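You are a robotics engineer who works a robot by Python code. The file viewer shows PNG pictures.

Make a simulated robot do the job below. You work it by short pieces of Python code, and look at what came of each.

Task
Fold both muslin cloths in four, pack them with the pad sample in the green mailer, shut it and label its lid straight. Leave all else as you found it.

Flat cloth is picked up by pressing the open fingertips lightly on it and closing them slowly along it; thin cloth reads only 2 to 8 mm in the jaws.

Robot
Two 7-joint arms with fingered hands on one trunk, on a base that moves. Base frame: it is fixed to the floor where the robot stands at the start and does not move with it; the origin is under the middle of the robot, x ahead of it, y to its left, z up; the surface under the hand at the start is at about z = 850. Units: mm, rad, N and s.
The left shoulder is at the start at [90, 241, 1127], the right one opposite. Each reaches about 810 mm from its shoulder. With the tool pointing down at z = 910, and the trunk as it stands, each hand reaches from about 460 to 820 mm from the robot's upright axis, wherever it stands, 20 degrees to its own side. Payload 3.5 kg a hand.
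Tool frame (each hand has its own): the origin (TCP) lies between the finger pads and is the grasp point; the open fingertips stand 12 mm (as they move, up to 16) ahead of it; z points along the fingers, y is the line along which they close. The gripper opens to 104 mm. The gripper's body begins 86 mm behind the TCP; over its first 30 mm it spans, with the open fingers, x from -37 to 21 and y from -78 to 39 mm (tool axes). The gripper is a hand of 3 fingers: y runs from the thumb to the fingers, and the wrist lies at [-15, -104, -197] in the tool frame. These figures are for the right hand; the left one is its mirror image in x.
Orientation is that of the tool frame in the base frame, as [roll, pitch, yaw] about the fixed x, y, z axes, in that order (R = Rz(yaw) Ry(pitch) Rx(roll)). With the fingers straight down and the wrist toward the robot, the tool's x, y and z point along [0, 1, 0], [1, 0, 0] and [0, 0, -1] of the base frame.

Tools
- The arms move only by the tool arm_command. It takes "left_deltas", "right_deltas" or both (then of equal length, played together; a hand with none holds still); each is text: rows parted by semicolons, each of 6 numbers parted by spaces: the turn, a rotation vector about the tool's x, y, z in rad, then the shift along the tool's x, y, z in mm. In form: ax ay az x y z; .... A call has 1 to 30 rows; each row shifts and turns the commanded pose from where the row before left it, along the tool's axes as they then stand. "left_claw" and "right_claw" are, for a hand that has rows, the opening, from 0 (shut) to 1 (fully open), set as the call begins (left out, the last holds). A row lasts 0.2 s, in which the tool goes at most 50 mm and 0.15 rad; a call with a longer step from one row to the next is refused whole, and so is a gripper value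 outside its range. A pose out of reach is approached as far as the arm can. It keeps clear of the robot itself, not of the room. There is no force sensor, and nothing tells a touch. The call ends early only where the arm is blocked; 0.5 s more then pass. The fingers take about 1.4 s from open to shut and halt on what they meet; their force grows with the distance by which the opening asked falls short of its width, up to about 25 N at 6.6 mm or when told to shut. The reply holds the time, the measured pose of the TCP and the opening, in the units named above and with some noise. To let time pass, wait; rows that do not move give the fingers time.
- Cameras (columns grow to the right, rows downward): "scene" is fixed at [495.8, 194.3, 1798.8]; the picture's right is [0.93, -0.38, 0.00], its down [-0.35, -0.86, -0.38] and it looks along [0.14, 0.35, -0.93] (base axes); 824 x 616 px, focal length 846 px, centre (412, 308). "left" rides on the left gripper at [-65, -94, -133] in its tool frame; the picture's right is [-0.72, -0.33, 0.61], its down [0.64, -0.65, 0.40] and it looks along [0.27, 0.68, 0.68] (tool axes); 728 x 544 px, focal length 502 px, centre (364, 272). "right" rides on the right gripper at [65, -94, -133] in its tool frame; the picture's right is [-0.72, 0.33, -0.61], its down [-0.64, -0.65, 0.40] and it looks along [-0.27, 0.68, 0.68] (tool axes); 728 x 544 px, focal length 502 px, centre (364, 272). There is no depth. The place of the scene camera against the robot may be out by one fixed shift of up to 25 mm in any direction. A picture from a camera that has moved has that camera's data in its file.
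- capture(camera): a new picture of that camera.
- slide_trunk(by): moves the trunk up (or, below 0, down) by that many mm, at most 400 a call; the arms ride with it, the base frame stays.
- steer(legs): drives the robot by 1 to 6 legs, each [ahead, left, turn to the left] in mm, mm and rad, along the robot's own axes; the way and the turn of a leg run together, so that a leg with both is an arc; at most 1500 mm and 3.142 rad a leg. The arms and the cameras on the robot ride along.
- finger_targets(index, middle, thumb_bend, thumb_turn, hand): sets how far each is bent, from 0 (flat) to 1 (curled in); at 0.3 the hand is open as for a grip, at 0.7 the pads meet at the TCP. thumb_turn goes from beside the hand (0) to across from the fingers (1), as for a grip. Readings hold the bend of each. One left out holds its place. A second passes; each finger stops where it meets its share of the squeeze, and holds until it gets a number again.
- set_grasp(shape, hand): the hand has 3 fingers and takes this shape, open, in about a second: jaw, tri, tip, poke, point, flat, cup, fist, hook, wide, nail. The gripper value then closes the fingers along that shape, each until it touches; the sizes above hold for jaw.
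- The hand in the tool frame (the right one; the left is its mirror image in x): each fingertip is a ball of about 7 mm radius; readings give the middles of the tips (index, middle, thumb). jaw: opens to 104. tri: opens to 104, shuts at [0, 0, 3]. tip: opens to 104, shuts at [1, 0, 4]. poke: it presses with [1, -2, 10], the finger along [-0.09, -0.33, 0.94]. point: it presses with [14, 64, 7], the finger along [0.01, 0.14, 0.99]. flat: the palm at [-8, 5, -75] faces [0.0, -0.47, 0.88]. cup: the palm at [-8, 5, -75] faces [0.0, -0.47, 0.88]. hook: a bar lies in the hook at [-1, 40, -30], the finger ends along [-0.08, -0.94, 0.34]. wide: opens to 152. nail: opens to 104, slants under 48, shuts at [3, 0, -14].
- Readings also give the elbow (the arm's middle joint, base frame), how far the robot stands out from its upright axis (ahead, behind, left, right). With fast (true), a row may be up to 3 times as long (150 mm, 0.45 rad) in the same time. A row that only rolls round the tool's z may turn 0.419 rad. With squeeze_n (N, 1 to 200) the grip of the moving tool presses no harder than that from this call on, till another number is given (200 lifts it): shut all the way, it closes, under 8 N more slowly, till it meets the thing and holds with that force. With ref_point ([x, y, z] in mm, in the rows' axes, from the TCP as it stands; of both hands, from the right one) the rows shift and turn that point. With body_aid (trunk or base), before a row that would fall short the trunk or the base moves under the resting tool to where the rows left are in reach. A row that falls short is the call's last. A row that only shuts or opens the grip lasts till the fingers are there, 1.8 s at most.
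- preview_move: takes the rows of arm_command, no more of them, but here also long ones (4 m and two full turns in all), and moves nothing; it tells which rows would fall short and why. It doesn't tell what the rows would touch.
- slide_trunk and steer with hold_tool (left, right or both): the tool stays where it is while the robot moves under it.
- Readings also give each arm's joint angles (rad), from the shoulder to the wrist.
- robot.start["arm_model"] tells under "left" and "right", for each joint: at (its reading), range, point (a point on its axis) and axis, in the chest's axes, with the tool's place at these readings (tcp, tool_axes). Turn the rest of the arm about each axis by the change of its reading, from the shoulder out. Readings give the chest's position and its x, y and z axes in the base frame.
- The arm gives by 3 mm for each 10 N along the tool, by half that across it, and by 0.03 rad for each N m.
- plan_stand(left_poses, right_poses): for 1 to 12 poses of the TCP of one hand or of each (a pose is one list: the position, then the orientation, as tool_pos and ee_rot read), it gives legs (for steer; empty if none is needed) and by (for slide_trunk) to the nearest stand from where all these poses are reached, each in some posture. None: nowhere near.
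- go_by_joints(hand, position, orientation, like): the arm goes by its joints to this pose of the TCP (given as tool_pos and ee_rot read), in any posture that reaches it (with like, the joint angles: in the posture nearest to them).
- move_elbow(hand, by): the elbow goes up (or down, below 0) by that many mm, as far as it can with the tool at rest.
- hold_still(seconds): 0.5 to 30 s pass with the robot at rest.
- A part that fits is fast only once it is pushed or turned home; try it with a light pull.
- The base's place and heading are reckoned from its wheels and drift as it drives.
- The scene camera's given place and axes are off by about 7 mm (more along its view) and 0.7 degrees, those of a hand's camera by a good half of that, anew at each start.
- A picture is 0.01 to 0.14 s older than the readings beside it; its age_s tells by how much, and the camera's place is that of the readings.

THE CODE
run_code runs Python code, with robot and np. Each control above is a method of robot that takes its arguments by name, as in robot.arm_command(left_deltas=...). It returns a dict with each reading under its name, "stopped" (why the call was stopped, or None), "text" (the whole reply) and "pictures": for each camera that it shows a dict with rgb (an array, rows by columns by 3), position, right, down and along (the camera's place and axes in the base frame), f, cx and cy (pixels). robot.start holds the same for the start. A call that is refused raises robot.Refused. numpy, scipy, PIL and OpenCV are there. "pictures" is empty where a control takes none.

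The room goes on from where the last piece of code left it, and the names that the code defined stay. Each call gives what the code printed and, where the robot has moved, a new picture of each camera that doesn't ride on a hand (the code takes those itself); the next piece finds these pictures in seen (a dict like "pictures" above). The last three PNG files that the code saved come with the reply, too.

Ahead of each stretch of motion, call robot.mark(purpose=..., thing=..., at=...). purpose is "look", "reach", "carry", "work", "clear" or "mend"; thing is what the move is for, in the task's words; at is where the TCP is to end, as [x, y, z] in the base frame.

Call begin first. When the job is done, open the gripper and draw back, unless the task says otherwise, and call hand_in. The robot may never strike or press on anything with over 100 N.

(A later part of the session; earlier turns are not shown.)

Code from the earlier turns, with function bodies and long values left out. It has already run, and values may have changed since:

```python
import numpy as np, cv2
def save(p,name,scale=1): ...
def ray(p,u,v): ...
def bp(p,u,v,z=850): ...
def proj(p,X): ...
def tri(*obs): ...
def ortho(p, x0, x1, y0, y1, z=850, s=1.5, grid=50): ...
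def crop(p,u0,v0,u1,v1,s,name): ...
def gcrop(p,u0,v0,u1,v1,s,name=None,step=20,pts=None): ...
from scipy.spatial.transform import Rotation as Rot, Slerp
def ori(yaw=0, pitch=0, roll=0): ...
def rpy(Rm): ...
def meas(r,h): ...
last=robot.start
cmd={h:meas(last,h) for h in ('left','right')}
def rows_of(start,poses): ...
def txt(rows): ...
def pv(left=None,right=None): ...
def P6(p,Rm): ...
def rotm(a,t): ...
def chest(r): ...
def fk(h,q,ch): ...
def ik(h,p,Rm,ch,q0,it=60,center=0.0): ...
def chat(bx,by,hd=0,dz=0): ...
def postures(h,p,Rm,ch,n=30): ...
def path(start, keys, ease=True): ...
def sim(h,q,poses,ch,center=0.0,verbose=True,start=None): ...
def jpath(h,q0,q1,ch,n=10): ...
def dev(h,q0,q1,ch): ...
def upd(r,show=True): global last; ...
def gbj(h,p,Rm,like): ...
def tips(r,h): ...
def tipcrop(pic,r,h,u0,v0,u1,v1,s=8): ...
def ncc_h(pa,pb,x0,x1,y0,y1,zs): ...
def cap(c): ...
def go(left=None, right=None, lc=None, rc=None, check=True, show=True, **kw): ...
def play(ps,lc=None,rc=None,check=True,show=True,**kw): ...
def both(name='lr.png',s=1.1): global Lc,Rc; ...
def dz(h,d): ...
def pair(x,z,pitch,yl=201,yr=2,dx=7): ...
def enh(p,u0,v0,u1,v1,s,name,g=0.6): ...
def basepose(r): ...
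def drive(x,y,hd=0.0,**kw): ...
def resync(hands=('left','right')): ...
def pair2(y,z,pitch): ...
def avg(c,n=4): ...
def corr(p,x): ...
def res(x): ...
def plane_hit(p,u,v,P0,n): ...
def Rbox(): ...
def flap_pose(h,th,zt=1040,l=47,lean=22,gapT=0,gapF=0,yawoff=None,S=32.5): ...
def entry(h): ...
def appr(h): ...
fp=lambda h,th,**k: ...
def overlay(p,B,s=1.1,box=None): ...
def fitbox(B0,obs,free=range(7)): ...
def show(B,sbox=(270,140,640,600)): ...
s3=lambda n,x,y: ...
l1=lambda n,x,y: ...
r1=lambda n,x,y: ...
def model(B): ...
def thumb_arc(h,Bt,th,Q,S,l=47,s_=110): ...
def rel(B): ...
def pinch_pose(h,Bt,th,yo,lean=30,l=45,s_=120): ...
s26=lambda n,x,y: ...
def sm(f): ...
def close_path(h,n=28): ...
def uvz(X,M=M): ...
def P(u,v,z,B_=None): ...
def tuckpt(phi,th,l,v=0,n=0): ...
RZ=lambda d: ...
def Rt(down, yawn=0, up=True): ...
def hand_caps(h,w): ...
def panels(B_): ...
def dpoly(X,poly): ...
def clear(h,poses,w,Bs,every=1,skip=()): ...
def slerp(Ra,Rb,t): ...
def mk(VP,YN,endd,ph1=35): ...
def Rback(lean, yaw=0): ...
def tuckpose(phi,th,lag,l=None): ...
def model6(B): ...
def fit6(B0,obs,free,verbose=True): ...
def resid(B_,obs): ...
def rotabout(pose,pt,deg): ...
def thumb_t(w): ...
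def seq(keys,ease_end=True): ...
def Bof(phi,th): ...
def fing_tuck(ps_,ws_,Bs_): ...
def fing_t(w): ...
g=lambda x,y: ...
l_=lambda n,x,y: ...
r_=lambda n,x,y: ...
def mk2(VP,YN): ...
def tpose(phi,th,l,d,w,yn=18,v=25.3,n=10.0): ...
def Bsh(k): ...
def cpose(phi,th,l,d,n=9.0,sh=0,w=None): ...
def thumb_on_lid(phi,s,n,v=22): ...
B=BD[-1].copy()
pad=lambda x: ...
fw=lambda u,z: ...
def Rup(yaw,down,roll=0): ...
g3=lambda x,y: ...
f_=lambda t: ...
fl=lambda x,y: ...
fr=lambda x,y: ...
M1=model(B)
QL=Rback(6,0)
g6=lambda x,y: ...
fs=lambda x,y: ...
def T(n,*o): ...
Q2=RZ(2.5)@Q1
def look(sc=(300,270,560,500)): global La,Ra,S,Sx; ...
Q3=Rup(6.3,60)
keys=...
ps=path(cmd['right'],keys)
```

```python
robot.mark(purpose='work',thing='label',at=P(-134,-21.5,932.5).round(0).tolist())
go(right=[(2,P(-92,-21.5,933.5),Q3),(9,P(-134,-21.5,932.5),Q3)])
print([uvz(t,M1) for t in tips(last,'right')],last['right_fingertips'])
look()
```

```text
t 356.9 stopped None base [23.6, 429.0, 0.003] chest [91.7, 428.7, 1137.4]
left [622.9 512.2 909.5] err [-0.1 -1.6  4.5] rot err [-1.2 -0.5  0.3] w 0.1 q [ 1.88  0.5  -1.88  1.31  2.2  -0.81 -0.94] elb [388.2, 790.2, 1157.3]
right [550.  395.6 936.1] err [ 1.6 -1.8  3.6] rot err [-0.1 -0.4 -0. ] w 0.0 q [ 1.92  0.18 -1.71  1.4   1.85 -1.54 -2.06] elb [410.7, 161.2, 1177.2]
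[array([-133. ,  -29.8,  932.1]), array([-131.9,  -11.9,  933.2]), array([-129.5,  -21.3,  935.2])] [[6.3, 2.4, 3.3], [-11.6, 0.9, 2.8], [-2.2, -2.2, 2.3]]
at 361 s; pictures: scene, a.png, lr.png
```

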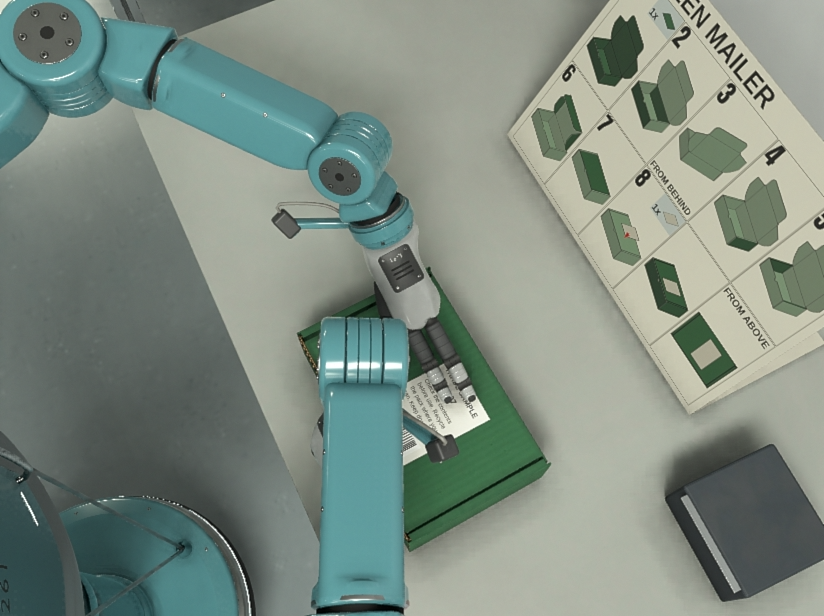

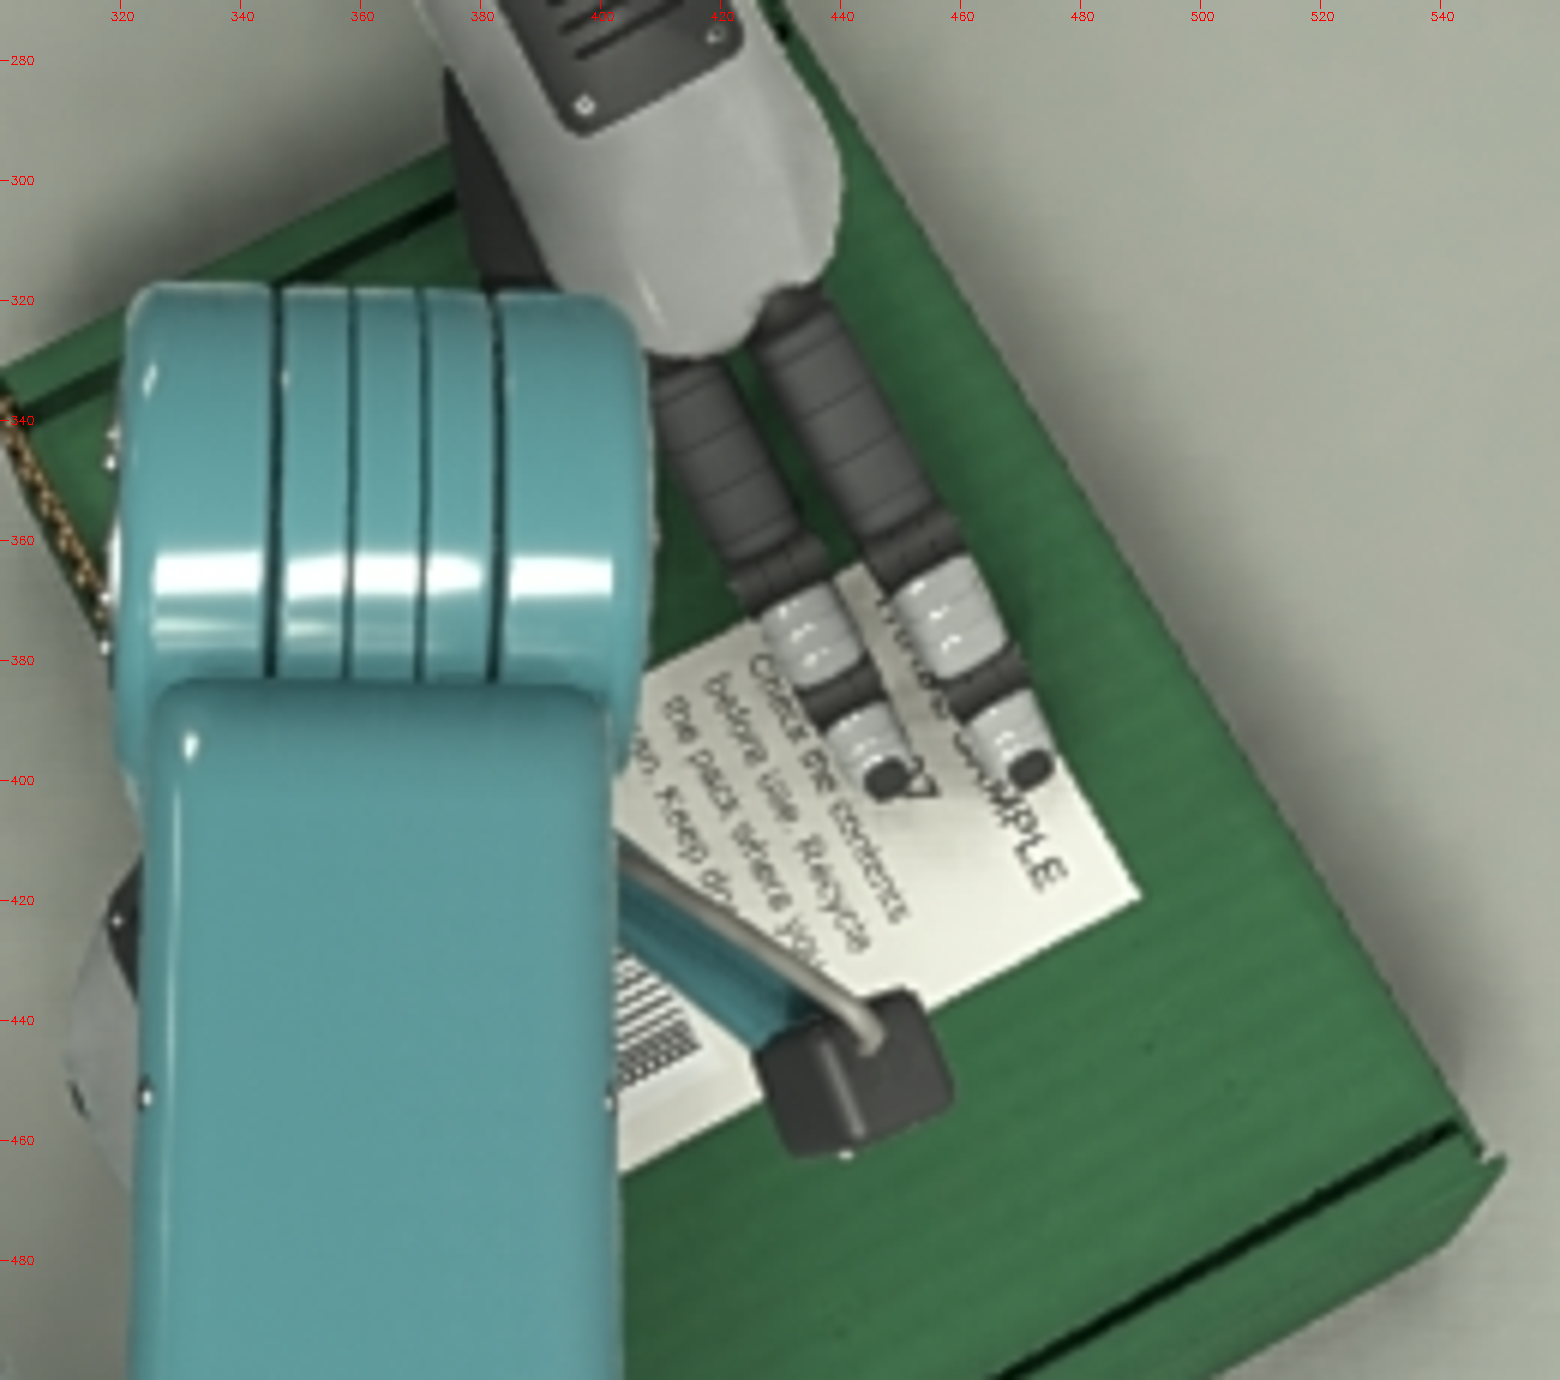

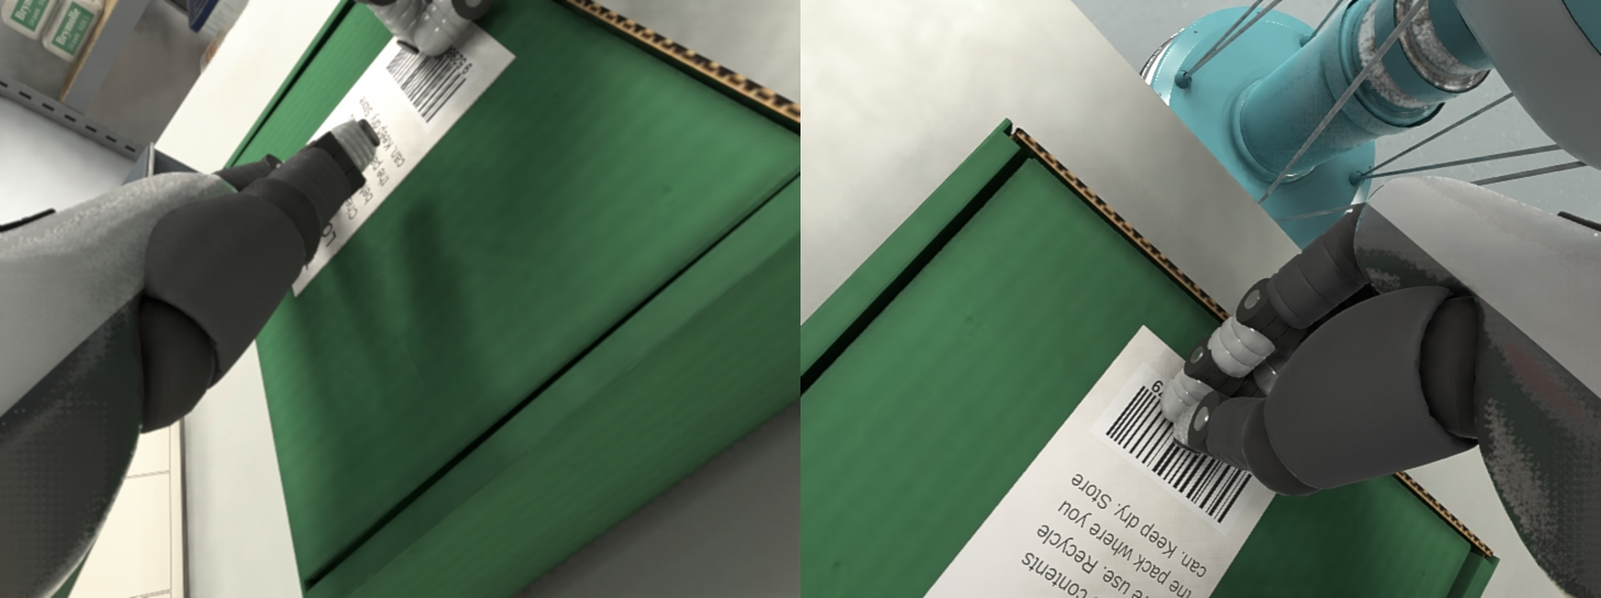

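```python
pl=P(-45,113,905)
robot.mark(purpose='work',thing='label',at=pl.round(0).tolist())
go(left=[(3,P(-47,86,917),QL),(5,P(-46,100,921),QL),(7,P(-45,113,916),QL),(11,pl,QL),(12,pl,QL)])
print([uvz(t,M1) for t in tips(last,'left')])
look()
Q4=Rup(6.3,56)
keys=[(4,P(-135,-43,932.5),Q3),(10,P(-85,-44,933.3),Q4),(16,P(-36,-43,934),Q4),(19,P(-42,-27,934),Q4),(24,P(-86,-22,933.3),Q4),(27,P(-94,1,933.2),Q4),(33,P(-136,2,932.5),Q3)]
ps=path(cmd['right'],keys)
r=pv(right=ps[:30])
```

```text
t 364.2 stopped None base [23.6, 429.0, 0.003] chest [92.1, 427.8, 1135.4]
left [620.6 540.1 907.4] err [-1.5 -0.8  2.4] rot err [-0.8 -0.3  0.4] w 0.1 q [ 1.9   0.57 -1.89  1.34  2.21 -0.83 -0.99] elb [380.8, 807.7, 1158.2]
right [549.8 395.9 936.2] err [ 1.4 -1.5  3.7] rot err [-0.1 -0.4 -0.1] w 0.0 q [ 1.94  0.18 -1.74  1.4   1.87 -1.53 -2.06] elb [411.7, 160.3, 1179.2]
[array([-60.5,  15.1, 933.1]), array([-37.6,   4.9, 931.5]), array([-92.4,  56.7, 950.6])]
every row is in reach
right fingertips at the last pose, as now bent (base frame): [[564.0, 416.0, 931.0], [563.0, 434.0, 932.0], [566.0, 424.0, 934.0]]
at 371 s; pictures: scene, a.png, lr.png
```

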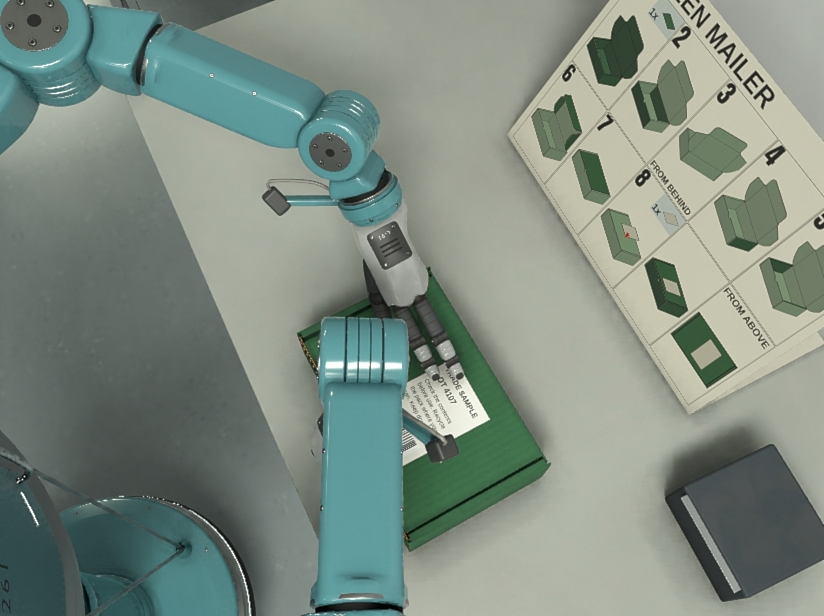

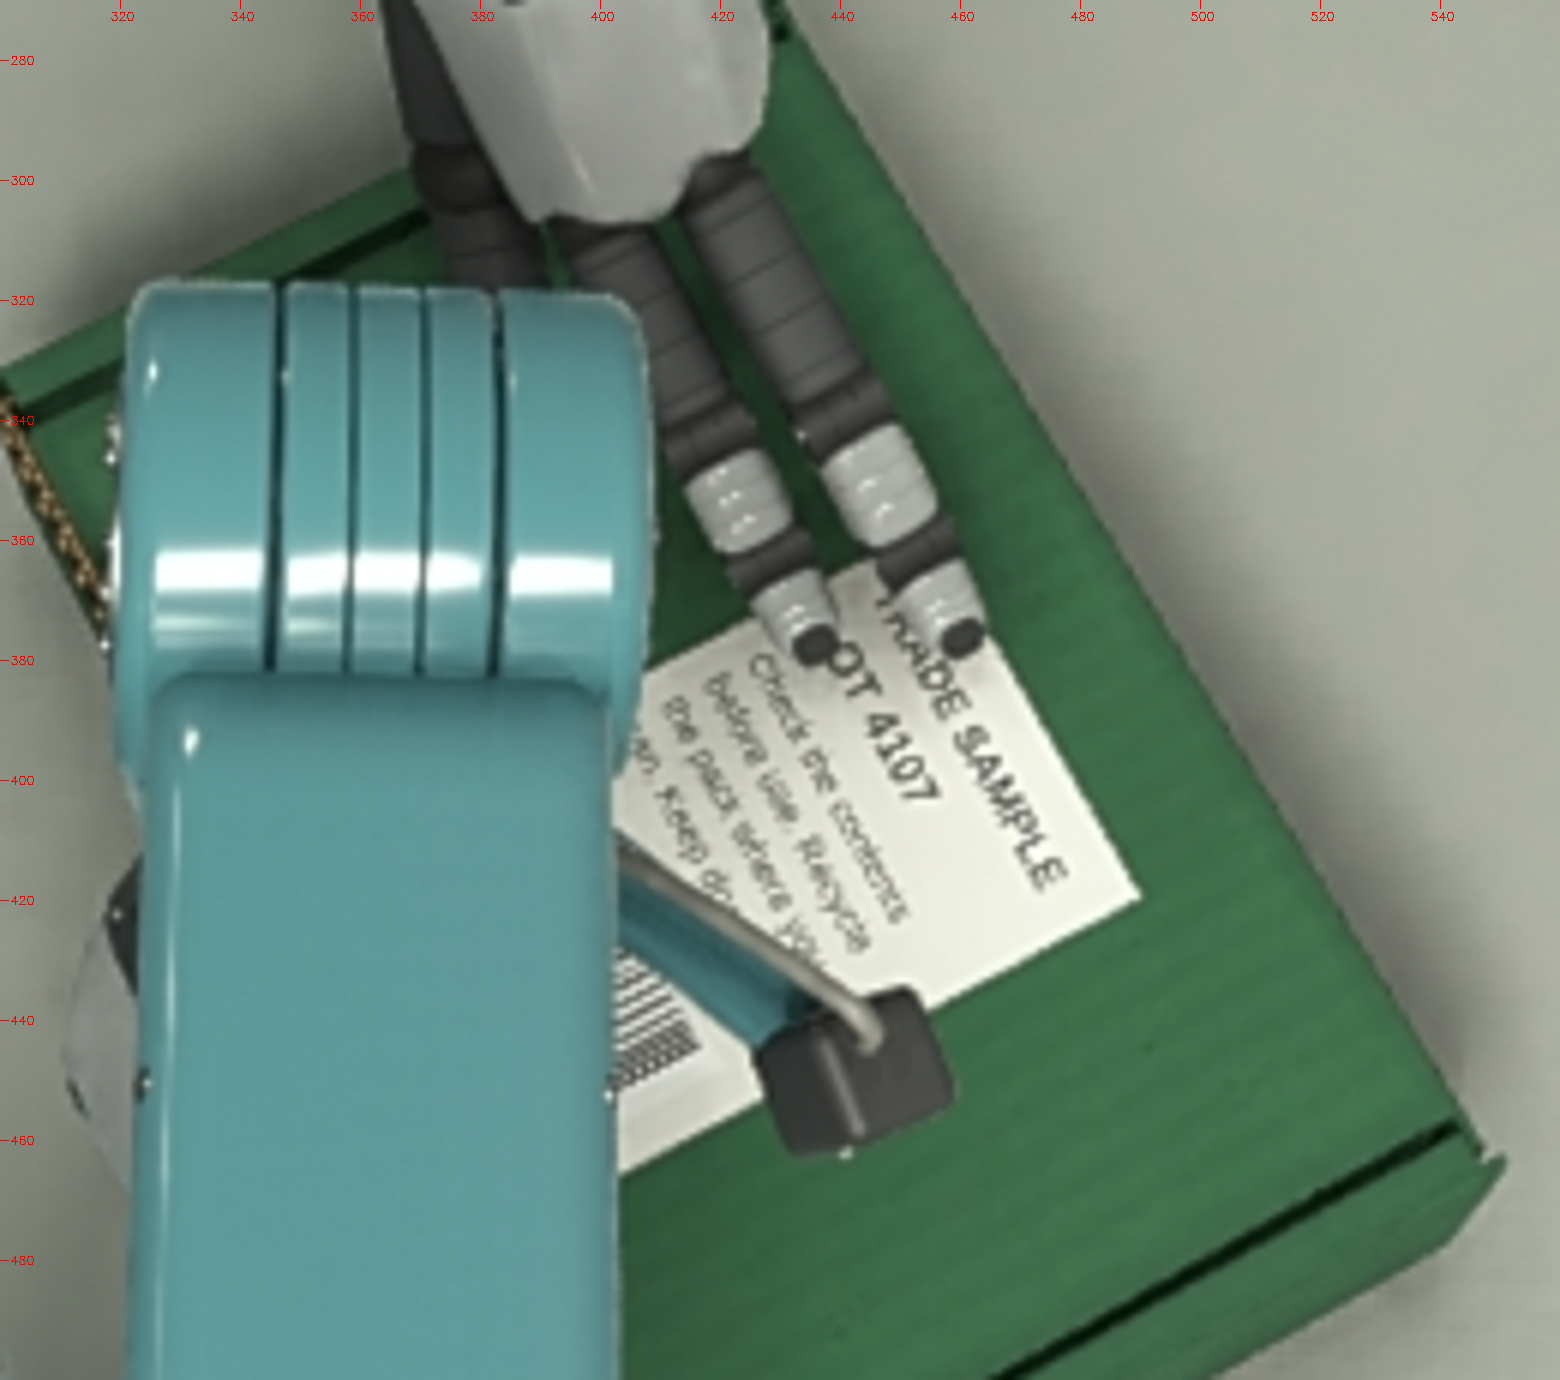

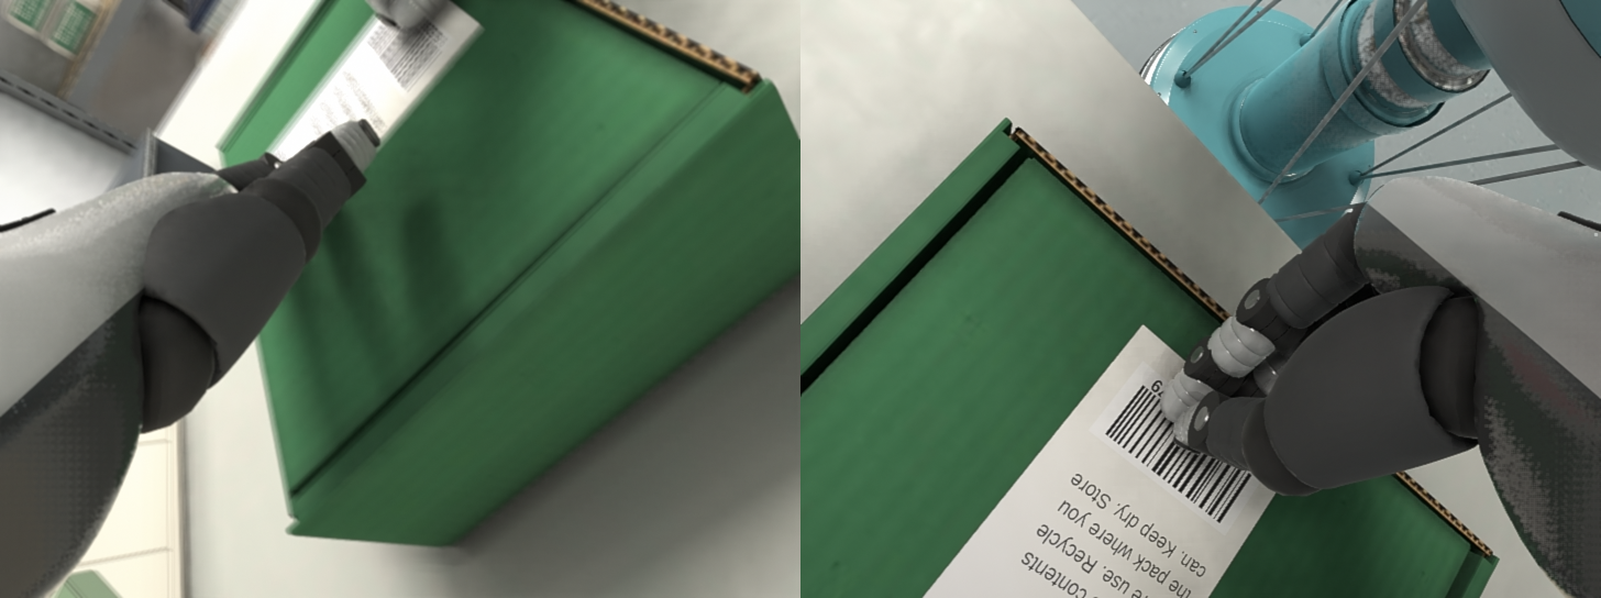

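```python
robot.mark(purpose='work',thing='label',at=P(-36,-43,934).round(0).tolist())
go(right=keys[:3])
print([uvz(t,M1) for t in tips(last,'right')],last['right_fingertips'])
look()
```

```text
t 375.2 stopped None base [23.6, 429.0, 0.003] chest [90.7, 428.4, 1135.0]
left [620.7 538.9 910.2] err [-1.4 -2.   5.2] rot err [-1.2 -0.6  0. ] w 96.3 q [ 1.89  0.57 -1.88  1.33  2.22 -0.84 -1.  ] elb [381.6, 808.2, 1158.6]
right [645.6 385.5 938.7] err [-2.5 -1.3  4.7] rot err [ 0.1 -0.1  0. ] w 0.0 q [ 1.89  0.02 -1.75  0.86  1.82 -1.57 -2.43] elb [412.3, 212.2, 1166.2]
[array([-38.8, -50.3, 934.6]), array([-37.9, -32.4, 935.9]), array([-36.9, -41.6, 938.9])] [[6.3, 2.4, 3.3], [-11.6, 0.9, 2.8], [-2.4, -1.6, 0.8]]
at 380 s; pictures: scene, a.png, lr.png
```

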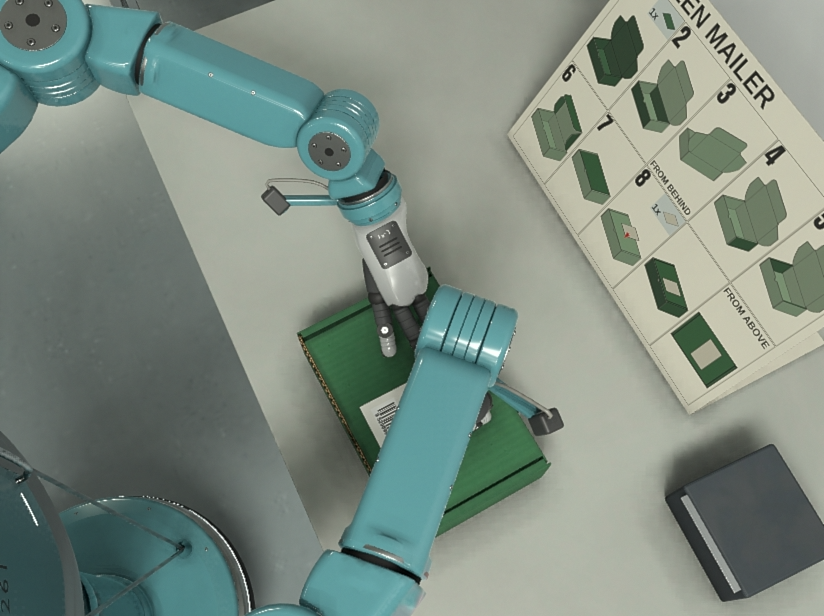

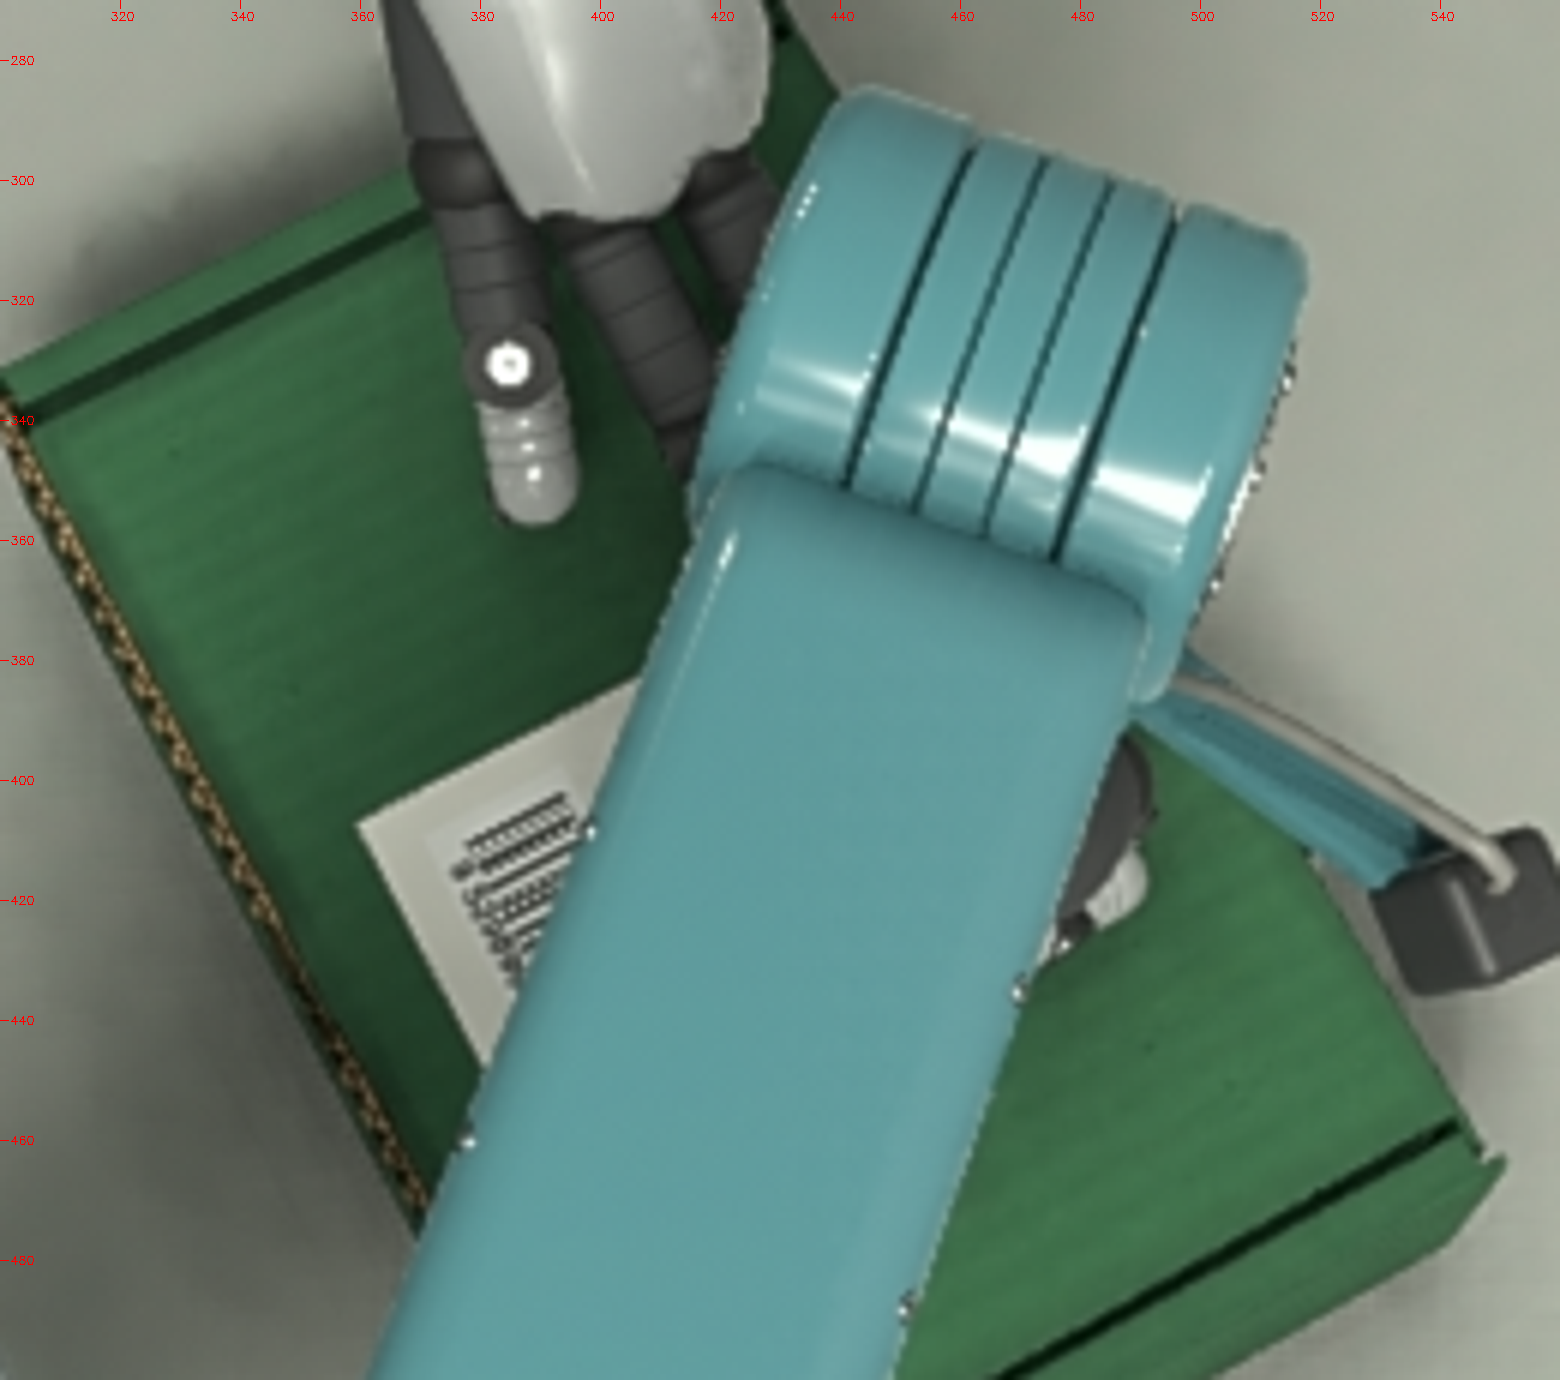

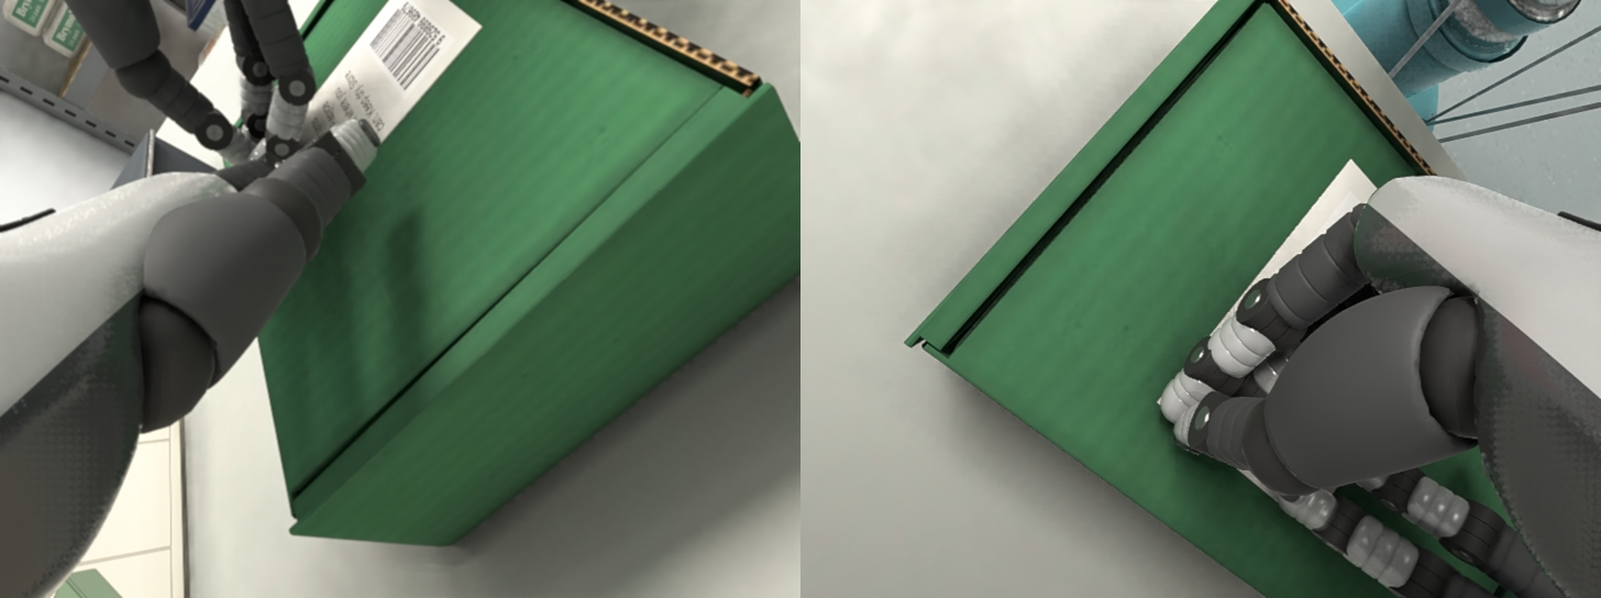

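```python
keys2=[(3,P(-40,-28,934),Q4),(8,P(-84,-22,933.3),Q4),(11,P(-92,1,933.2),Q4),(17,P(-138,3,932.5),Q3)]
robot.mark(purpose='work',thing='label',at=keys2[-1][1].round(0).tolist())
go(right=keys2)
print([uvz(t,M1) for t in tips(last,'right')],last['right_fingertips'])
look()
print(robot.start['left_tool_pos'],robot.start['left_ee_rot'],robot.start['right_tool_pos'],robot.start['right_ee_rot'])
```

```text
t 384.5 stopped None base [23.6, 429.0, 0.003] chest [93.9, 429.0, 1132.9]
left [621.1 540.5 910. ] err [-1.  -0.4  5. ] rot err [-1.2 -0.4 -0.1] w 96.3 q [ 1.89  0.57 -1.88  1.34  2.22 -0.84 -1.  ] elb [380.2, 807.8, 1154.4]
right [542.2 420.3 935.8] err [ 0.5 -1.   3.3] rot err [-0.1 -0.3  0. ] w 0.0 q [ 1.93  0.11 -1.71  1.36  1.87 -1.54 -2.03] elb [413.7, 182.7, 1177.3]
[array([-137.1,   -2.2,  932.5]), array([-137.3,   13.9,  933.1]), array([-135. ,    5.3,  934.7])] [[4.1, 1.2, 3.1], [-12.0, 1.1, 2.5], [-3.4, -1.7, 2.2]]
[324.3, 466.7, 1061.4] [3.141, -0.001, 1.569] [466.0, 82.8, 1071.5] [-3.14, 0.001, 1.571]
at 390 s; pictures: scene, a.png, lr.png
```

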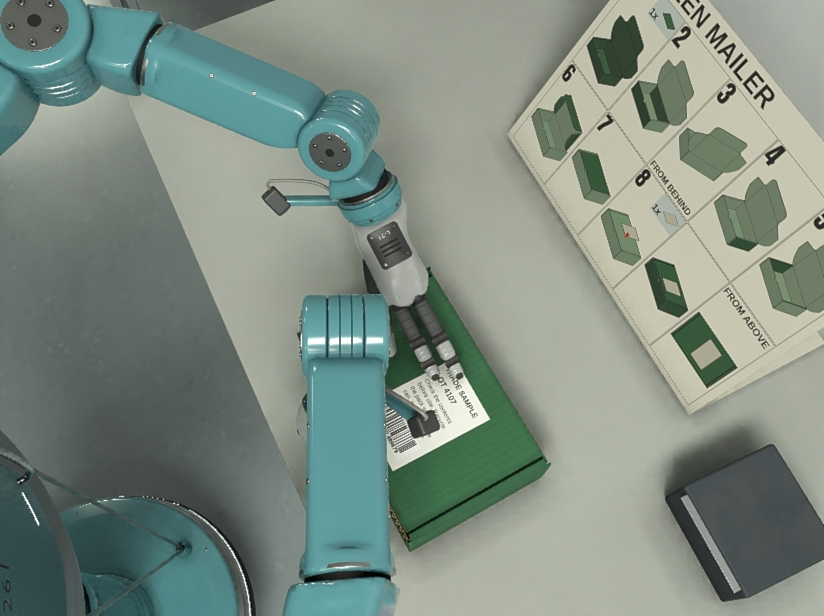

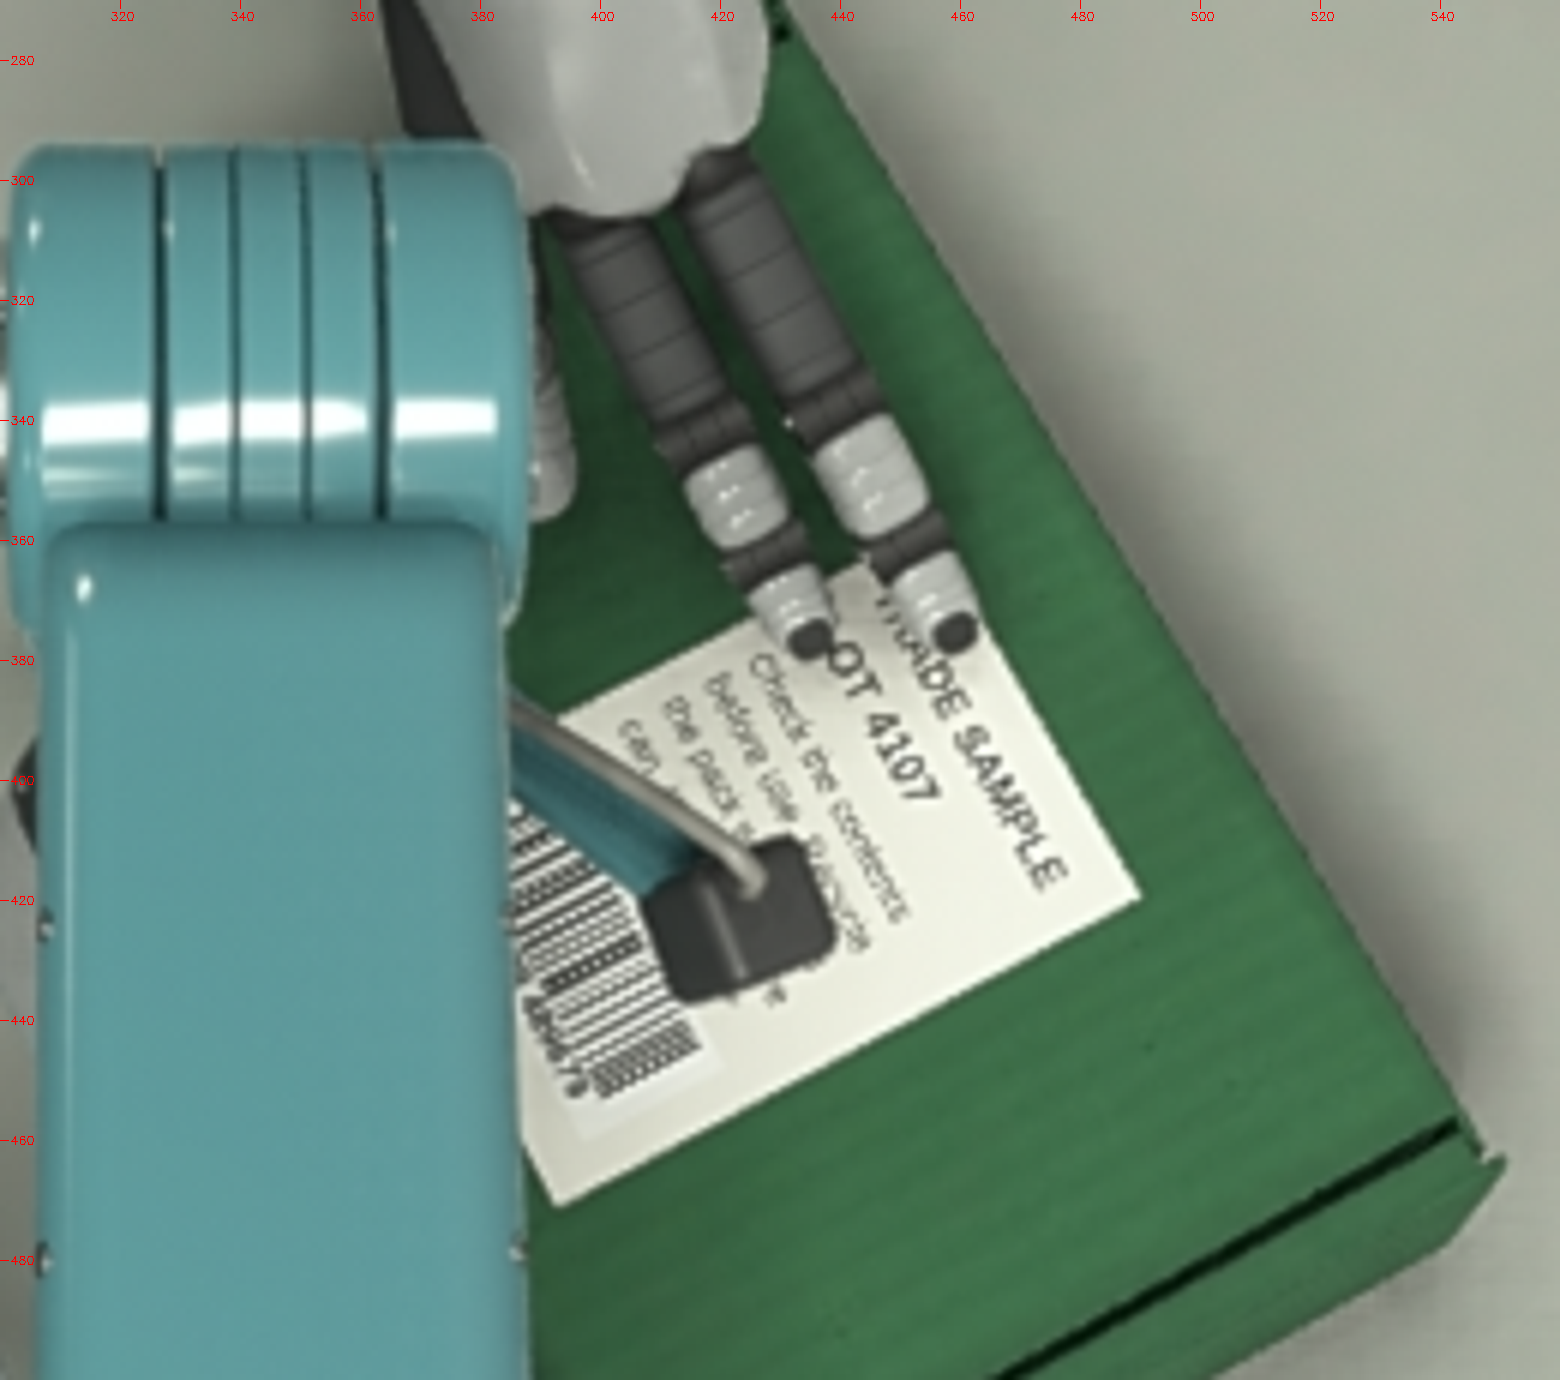

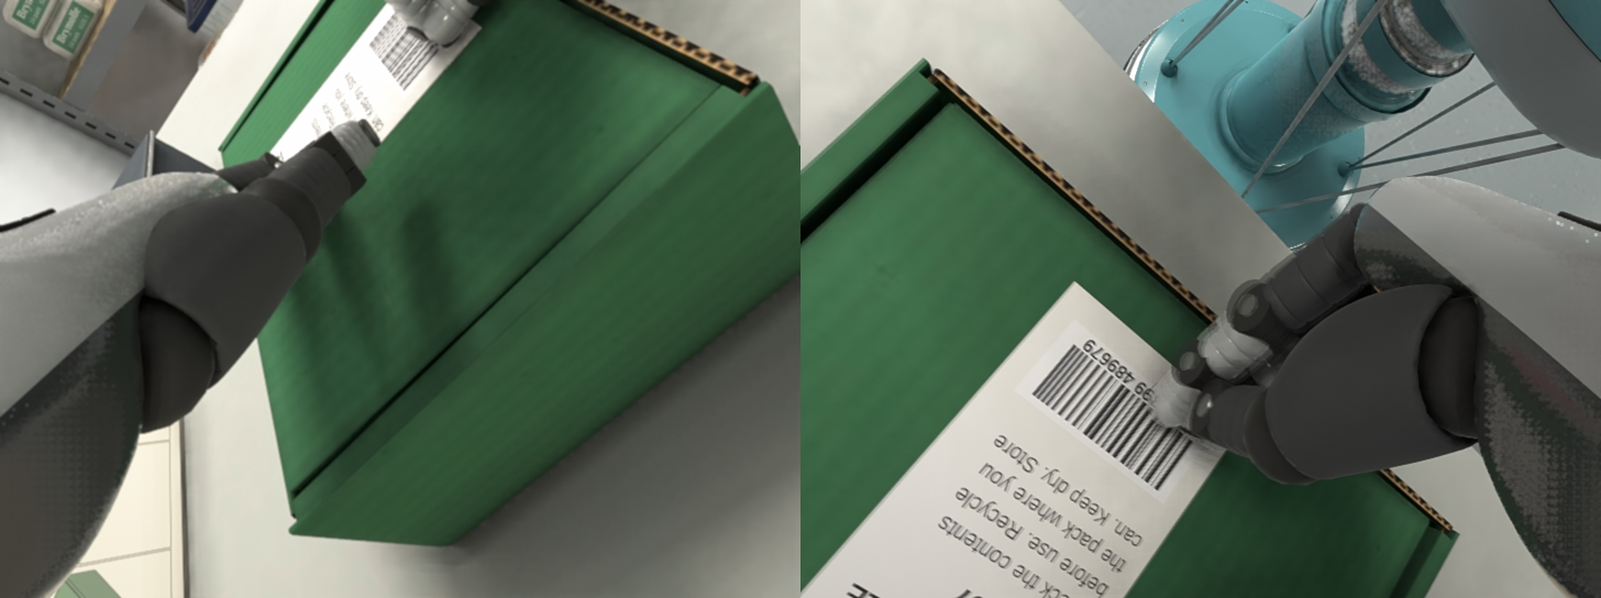

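```python
Q5=Rup(6.3,50)
R1=[(4,P(-142,0,975),Q3)];L1=[(4,P(-45,115,950),QL)]
Rend=np.array([490,190,1040.]);Lend=P(-110,245,1045)
pr=path(cmd['right'],R1);pl_=path(cmd['left'],L1)
pr2=path(pr[-1],[(4,P(-160,-60,1020),slerp(Q3,Q5,.4)),(11,Rend,Q5)]);pl2=path(pl_[-1],[(4,P(-60,150,1000),QL),(11,Lend,QL)])
t=pv(left=pl_+pl2,right=pr+pr2)['text']
assert 'fall short' not in t
robot.mark(purpose='clear',thing='green mailer',at=Rend.tolist())
play({'left':pl_,'right':pr},show=False)
play({'left':pl2,'right':pr2},lc=1,rc=1,squeeze_n=200)
look((280,250,570,560))
```

```text
every row is in reach
left fingertips at the last pose, as now bent (base frame): [[539.0, 568.0, 1068.0], [562.0, 560.0, 1066.0], [503.0, 604.0, 1088.0]]
right fingertips at the last pose, as now bent (base frame): [[493.0, 183.0, 1041.0], [489.0, 199.0, 1038.0], [488.0, 191.0, 1040.0]]
t 395.6 stopped None base [23.6, 429.0, 0.003] chest [93.2, 429.6, 1136.4]
left [ 540.8  664.  1046. ] err [-2.2 -0.9  1. ] rot err [ 0.  -0.1 -0.2] w 96.3 q [ 2.23  0.99 -1.85  1.64  2.27 -1.17 -0.95] elb [284.4, 906.0, 1209.5]
right [ 490.9  188.1 1043.3] err [ 0.9 -1.9  3.3] rot err [0.2 0.1 0. ] w 97.2 q [ 2.17  0.93 -1.62  2.04  1.87 -1.68 -2.14] elb [297.3, -39.4, 1217.0]
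at 399 s; pictures: scene, a.png, lr.png
```

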